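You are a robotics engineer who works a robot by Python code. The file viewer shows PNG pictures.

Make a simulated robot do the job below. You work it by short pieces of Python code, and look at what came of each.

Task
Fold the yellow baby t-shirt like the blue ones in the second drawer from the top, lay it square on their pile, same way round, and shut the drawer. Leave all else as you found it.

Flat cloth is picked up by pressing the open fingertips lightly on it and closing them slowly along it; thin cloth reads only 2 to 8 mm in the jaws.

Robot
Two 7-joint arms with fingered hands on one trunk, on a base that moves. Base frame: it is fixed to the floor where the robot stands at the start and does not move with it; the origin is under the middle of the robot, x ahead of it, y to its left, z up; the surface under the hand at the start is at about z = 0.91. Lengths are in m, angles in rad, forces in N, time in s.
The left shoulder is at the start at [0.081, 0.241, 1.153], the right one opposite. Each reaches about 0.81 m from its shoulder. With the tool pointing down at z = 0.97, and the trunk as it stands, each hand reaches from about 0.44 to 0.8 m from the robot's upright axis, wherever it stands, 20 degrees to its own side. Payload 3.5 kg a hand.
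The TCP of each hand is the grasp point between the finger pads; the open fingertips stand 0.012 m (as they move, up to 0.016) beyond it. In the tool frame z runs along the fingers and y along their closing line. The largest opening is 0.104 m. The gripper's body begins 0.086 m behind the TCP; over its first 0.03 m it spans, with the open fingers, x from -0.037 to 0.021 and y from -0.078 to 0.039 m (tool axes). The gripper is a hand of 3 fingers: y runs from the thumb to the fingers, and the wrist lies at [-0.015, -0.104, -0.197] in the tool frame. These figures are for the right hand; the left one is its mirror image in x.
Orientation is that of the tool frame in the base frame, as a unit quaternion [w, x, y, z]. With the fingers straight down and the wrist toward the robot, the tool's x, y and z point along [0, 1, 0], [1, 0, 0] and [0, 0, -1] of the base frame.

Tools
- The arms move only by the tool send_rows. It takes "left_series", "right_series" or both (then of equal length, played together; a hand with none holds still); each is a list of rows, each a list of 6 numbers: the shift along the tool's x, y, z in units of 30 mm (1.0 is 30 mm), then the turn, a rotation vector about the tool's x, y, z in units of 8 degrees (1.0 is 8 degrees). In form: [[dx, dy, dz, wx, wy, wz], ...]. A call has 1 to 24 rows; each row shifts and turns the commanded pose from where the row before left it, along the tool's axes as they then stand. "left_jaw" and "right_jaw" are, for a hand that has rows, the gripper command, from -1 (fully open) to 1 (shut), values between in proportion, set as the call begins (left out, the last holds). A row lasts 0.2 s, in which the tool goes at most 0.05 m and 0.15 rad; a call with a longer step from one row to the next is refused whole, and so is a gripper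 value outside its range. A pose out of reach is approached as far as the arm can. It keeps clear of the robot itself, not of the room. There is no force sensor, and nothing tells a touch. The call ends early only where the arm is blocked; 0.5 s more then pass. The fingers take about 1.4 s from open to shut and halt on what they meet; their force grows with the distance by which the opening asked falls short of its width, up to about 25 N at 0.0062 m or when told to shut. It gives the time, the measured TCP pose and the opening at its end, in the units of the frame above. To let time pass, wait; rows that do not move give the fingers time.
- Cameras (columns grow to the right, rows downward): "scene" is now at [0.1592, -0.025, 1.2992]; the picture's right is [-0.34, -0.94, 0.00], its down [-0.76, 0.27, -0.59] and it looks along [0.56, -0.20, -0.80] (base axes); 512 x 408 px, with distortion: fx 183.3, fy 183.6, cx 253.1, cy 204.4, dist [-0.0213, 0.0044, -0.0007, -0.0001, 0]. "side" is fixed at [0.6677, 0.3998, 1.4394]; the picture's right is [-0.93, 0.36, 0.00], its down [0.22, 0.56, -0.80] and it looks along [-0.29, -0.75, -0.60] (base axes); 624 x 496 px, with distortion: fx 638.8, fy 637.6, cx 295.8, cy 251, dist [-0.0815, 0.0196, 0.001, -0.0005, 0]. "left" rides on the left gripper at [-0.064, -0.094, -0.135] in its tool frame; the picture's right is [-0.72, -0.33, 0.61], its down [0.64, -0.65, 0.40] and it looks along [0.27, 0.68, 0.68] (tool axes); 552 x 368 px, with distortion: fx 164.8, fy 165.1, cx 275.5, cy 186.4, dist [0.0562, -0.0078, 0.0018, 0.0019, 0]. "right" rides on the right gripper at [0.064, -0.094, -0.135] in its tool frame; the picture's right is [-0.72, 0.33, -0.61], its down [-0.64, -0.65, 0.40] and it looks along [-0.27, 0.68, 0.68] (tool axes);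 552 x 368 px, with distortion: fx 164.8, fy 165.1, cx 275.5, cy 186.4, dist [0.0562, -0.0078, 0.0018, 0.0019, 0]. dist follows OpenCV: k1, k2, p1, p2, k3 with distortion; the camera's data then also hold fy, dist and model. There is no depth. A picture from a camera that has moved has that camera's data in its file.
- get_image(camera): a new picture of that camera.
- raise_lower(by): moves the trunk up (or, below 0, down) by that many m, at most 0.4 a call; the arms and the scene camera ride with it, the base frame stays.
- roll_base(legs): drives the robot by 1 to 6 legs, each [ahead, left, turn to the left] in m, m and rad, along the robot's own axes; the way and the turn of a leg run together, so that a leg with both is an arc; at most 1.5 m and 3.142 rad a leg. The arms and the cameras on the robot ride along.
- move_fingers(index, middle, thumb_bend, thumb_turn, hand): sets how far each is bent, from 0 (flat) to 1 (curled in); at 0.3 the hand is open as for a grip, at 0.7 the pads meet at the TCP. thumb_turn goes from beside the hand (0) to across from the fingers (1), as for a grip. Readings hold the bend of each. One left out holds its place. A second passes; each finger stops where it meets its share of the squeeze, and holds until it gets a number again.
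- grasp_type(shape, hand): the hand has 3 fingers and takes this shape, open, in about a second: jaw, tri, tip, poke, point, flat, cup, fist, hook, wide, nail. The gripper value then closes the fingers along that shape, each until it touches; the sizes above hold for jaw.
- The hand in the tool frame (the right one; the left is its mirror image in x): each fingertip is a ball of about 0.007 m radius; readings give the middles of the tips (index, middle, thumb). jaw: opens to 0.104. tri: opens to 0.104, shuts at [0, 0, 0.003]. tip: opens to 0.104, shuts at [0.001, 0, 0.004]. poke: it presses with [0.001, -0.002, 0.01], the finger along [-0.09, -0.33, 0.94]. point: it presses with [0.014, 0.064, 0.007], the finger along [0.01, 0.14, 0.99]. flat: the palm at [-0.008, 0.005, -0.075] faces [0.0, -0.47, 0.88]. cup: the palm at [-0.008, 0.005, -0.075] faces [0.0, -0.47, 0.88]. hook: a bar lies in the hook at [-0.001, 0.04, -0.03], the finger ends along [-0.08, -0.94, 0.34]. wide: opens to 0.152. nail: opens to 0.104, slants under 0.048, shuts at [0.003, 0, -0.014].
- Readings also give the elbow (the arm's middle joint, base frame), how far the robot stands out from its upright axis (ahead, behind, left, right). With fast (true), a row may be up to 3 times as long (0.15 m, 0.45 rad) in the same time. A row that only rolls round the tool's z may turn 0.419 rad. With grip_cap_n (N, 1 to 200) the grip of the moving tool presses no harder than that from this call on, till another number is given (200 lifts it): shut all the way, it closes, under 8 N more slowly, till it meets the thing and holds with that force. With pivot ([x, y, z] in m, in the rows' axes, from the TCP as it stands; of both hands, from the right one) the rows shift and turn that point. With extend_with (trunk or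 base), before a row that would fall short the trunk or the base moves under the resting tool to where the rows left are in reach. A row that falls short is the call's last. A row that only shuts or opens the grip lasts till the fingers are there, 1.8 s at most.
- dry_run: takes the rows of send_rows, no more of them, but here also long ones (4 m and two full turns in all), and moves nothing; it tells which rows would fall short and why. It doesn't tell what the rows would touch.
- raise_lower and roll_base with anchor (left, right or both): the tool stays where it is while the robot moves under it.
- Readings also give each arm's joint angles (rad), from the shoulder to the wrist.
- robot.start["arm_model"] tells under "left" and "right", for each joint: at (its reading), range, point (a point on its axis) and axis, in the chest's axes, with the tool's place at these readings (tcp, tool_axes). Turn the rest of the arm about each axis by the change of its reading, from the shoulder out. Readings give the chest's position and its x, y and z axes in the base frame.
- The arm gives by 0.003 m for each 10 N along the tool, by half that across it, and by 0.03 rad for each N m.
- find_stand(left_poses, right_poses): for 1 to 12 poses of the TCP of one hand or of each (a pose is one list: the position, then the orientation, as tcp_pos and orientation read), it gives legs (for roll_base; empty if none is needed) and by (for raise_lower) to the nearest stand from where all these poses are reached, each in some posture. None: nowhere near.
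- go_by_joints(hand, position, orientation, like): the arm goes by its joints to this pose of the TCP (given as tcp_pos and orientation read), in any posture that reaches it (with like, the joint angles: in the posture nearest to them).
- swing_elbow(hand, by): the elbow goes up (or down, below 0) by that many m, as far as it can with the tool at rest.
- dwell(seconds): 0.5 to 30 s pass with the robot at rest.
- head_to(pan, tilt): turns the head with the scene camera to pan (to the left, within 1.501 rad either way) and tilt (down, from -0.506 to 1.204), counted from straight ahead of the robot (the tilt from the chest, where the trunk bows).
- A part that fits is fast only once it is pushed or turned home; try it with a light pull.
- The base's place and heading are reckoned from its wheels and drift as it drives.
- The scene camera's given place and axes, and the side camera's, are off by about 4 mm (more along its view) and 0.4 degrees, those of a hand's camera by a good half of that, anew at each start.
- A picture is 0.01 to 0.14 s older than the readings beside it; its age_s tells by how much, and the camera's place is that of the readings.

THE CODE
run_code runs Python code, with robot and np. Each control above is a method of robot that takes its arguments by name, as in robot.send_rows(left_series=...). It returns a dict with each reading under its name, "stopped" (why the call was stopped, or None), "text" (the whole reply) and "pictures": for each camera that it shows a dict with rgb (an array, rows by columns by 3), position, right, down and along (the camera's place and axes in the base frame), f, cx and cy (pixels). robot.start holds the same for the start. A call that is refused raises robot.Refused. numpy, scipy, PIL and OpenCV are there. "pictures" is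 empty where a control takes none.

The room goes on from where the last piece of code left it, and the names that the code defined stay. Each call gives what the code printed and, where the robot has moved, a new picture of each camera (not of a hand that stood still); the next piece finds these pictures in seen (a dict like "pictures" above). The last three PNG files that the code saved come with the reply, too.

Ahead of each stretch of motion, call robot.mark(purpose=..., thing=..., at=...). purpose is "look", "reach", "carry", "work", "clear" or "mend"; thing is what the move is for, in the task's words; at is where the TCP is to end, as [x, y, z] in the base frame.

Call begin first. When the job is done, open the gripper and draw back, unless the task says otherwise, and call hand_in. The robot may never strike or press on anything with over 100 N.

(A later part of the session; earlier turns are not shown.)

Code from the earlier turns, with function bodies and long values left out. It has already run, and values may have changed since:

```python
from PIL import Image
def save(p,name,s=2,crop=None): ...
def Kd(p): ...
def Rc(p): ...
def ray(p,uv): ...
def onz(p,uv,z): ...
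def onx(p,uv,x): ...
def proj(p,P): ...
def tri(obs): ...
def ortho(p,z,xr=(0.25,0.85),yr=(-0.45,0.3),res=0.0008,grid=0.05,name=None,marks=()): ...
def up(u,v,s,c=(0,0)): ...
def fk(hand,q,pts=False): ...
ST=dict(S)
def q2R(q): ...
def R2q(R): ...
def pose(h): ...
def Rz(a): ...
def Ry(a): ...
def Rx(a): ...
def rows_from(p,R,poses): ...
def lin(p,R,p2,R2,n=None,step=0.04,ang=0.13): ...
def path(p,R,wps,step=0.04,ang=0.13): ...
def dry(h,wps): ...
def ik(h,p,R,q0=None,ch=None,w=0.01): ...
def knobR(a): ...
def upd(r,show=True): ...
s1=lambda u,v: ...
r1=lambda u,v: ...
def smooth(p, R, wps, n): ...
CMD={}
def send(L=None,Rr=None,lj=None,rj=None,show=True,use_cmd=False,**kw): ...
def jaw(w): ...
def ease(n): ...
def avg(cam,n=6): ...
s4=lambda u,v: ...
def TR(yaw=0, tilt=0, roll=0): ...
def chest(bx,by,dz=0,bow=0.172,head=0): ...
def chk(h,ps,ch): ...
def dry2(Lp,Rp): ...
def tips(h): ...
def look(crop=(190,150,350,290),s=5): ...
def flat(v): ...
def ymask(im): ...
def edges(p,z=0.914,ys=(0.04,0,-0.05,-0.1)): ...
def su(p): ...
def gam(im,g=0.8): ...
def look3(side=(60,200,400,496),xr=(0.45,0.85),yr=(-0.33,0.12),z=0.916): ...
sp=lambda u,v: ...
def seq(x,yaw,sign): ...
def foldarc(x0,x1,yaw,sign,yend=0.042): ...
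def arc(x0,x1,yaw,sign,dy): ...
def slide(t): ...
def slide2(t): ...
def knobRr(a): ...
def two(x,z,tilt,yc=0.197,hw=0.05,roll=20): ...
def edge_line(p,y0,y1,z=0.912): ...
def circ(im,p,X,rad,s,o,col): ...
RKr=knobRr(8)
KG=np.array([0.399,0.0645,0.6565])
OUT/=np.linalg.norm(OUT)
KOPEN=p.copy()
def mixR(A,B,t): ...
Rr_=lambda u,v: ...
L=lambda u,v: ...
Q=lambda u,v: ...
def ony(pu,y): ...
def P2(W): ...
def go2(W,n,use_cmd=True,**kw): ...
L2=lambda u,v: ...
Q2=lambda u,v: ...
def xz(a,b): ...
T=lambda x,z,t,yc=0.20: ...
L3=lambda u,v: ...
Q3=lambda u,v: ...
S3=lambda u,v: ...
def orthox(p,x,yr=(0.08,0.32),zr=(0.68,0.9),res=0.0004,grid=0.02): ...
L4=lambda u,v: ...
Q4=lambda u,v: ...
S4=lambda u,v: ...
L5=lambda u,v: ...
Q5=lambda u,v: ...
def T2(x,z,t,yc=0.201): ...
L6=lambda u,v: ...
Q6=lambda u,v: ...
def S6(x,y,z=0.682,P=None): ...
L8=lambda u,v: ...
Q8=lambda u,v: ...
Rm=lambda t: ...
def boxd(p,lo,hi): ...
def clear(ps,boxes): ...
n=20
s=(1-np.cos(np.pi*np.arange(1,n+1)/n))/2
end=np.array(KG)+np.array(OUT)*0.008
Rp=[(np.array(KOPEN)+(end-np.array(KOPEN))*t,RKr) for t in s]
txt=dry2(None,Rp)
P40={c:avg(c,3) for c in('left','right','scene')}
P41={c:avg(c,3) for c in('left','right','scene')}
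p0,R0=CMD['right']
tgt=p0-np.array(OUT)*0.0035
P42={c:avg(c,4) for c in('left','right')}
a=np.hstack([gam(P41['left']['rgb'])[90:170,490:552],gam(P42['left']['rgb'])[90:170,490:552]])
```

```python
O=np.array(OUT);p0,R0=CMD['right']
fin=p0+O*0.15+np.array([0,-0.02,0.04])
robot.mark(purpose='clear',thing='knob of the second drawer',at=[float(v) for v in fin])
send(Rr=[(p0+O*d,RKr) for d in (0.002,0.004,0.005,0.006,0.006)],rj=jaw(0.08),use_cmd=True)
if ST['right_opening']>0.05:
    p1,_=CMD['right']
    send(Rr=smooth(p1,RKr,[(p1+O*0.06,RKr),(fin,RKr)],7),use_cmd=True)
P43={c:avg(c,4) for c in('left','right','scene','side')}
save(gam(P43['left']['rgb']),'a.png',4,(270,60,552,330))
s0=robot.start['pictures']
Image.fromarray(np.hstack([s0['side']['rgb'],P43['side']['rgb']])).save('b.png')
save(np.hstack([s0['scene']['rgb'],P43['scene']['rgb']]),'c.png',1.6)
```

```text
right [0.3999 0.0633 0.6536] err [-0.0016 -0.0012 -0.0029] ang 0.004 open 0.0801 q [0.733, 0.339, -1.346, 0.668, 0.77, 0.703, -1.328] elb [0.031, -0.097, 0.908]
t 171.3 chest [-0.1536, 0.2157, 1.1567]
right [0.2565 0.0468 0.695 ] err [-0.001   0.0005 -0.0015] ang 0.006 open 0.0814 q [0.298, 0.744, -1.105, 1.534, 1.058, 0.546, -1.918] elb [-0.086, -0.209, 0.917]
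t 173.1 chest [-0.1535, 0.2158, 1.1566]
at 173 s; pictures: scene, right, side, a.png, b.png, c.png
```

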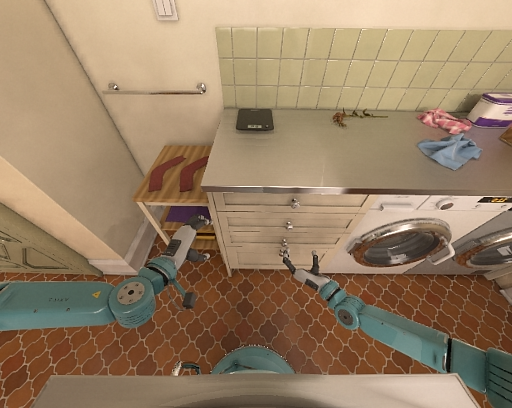

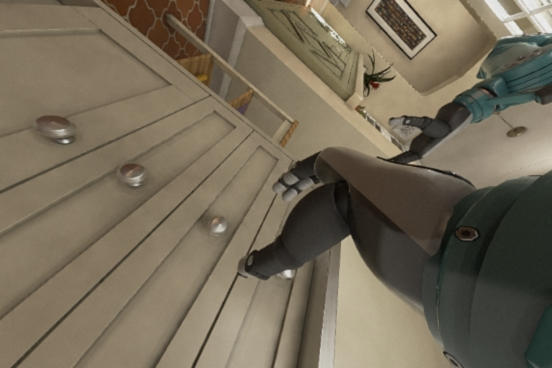

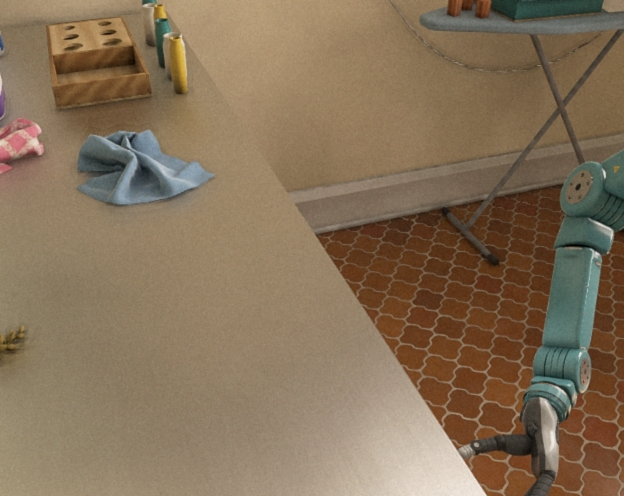

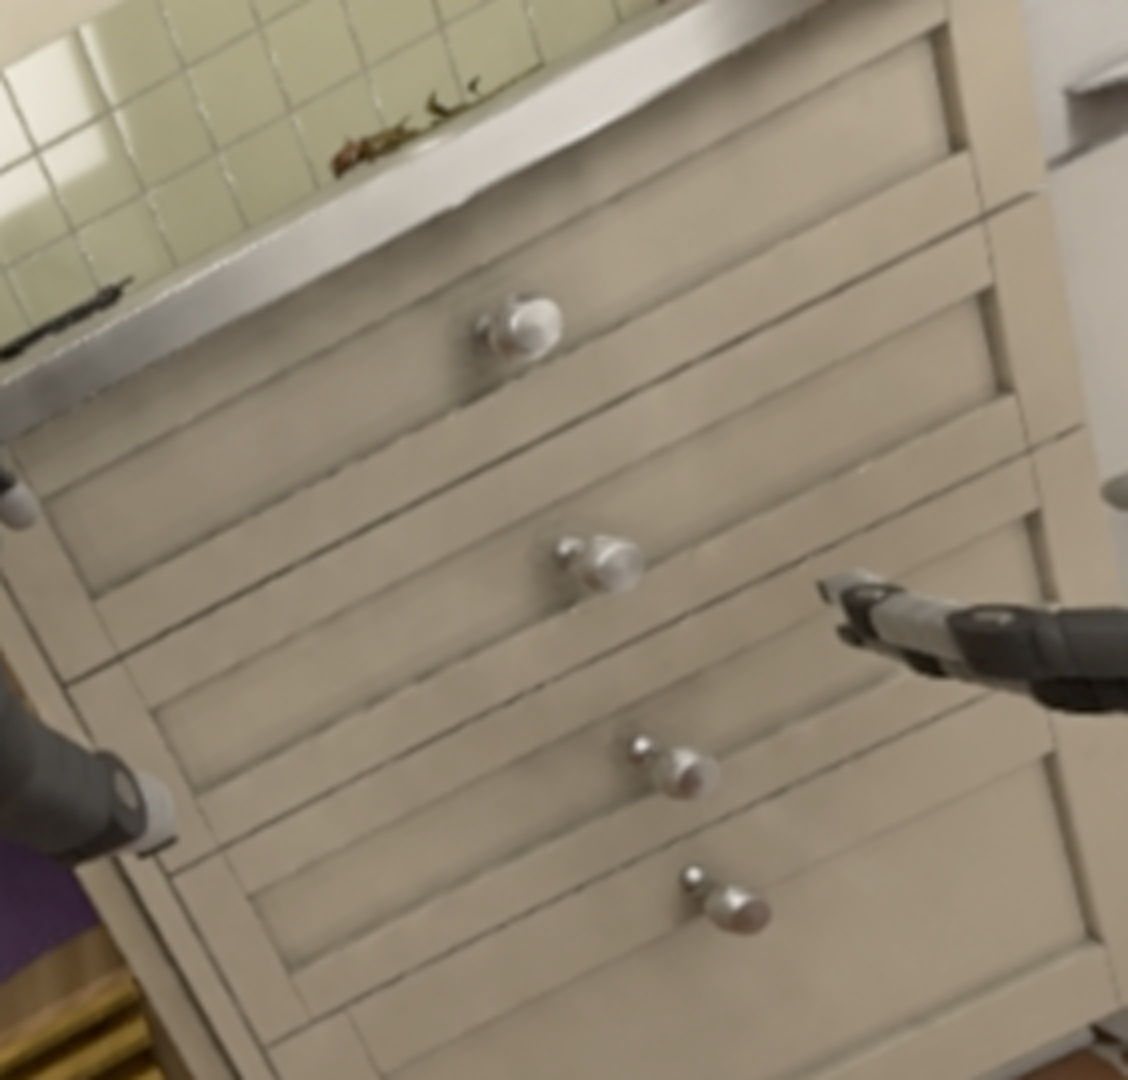

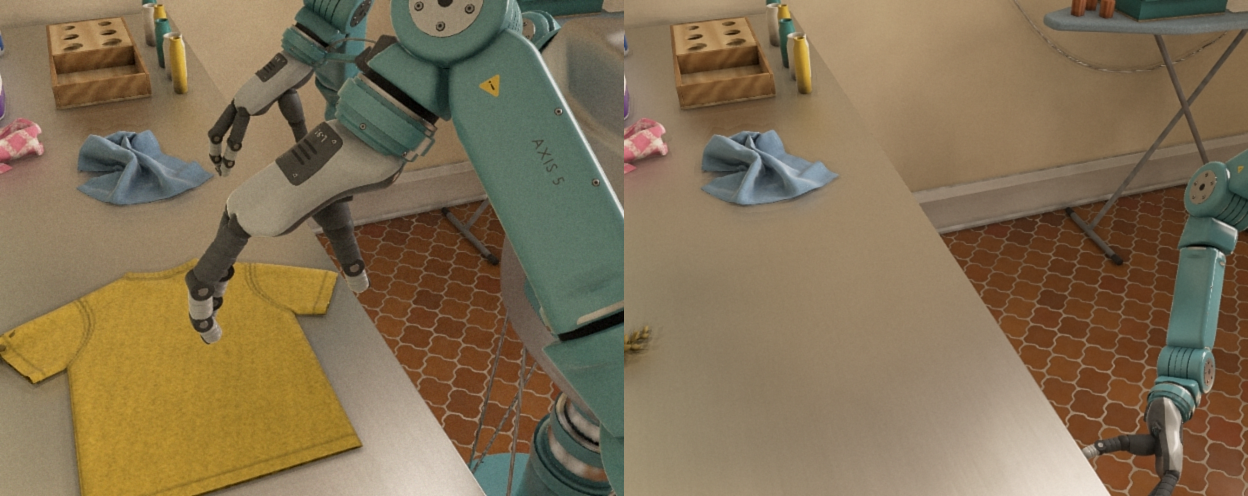

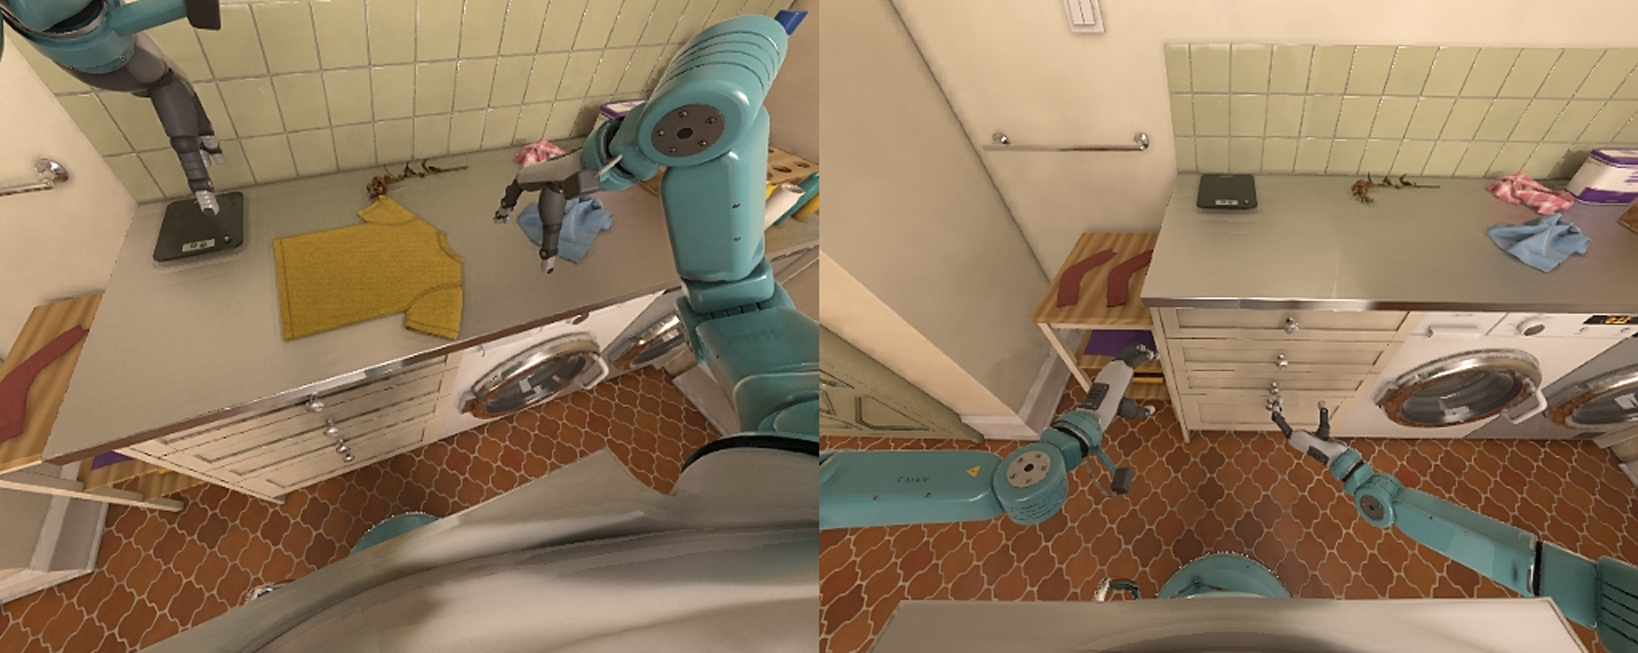

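Request:
hand_in()

```text
Handed in.
```

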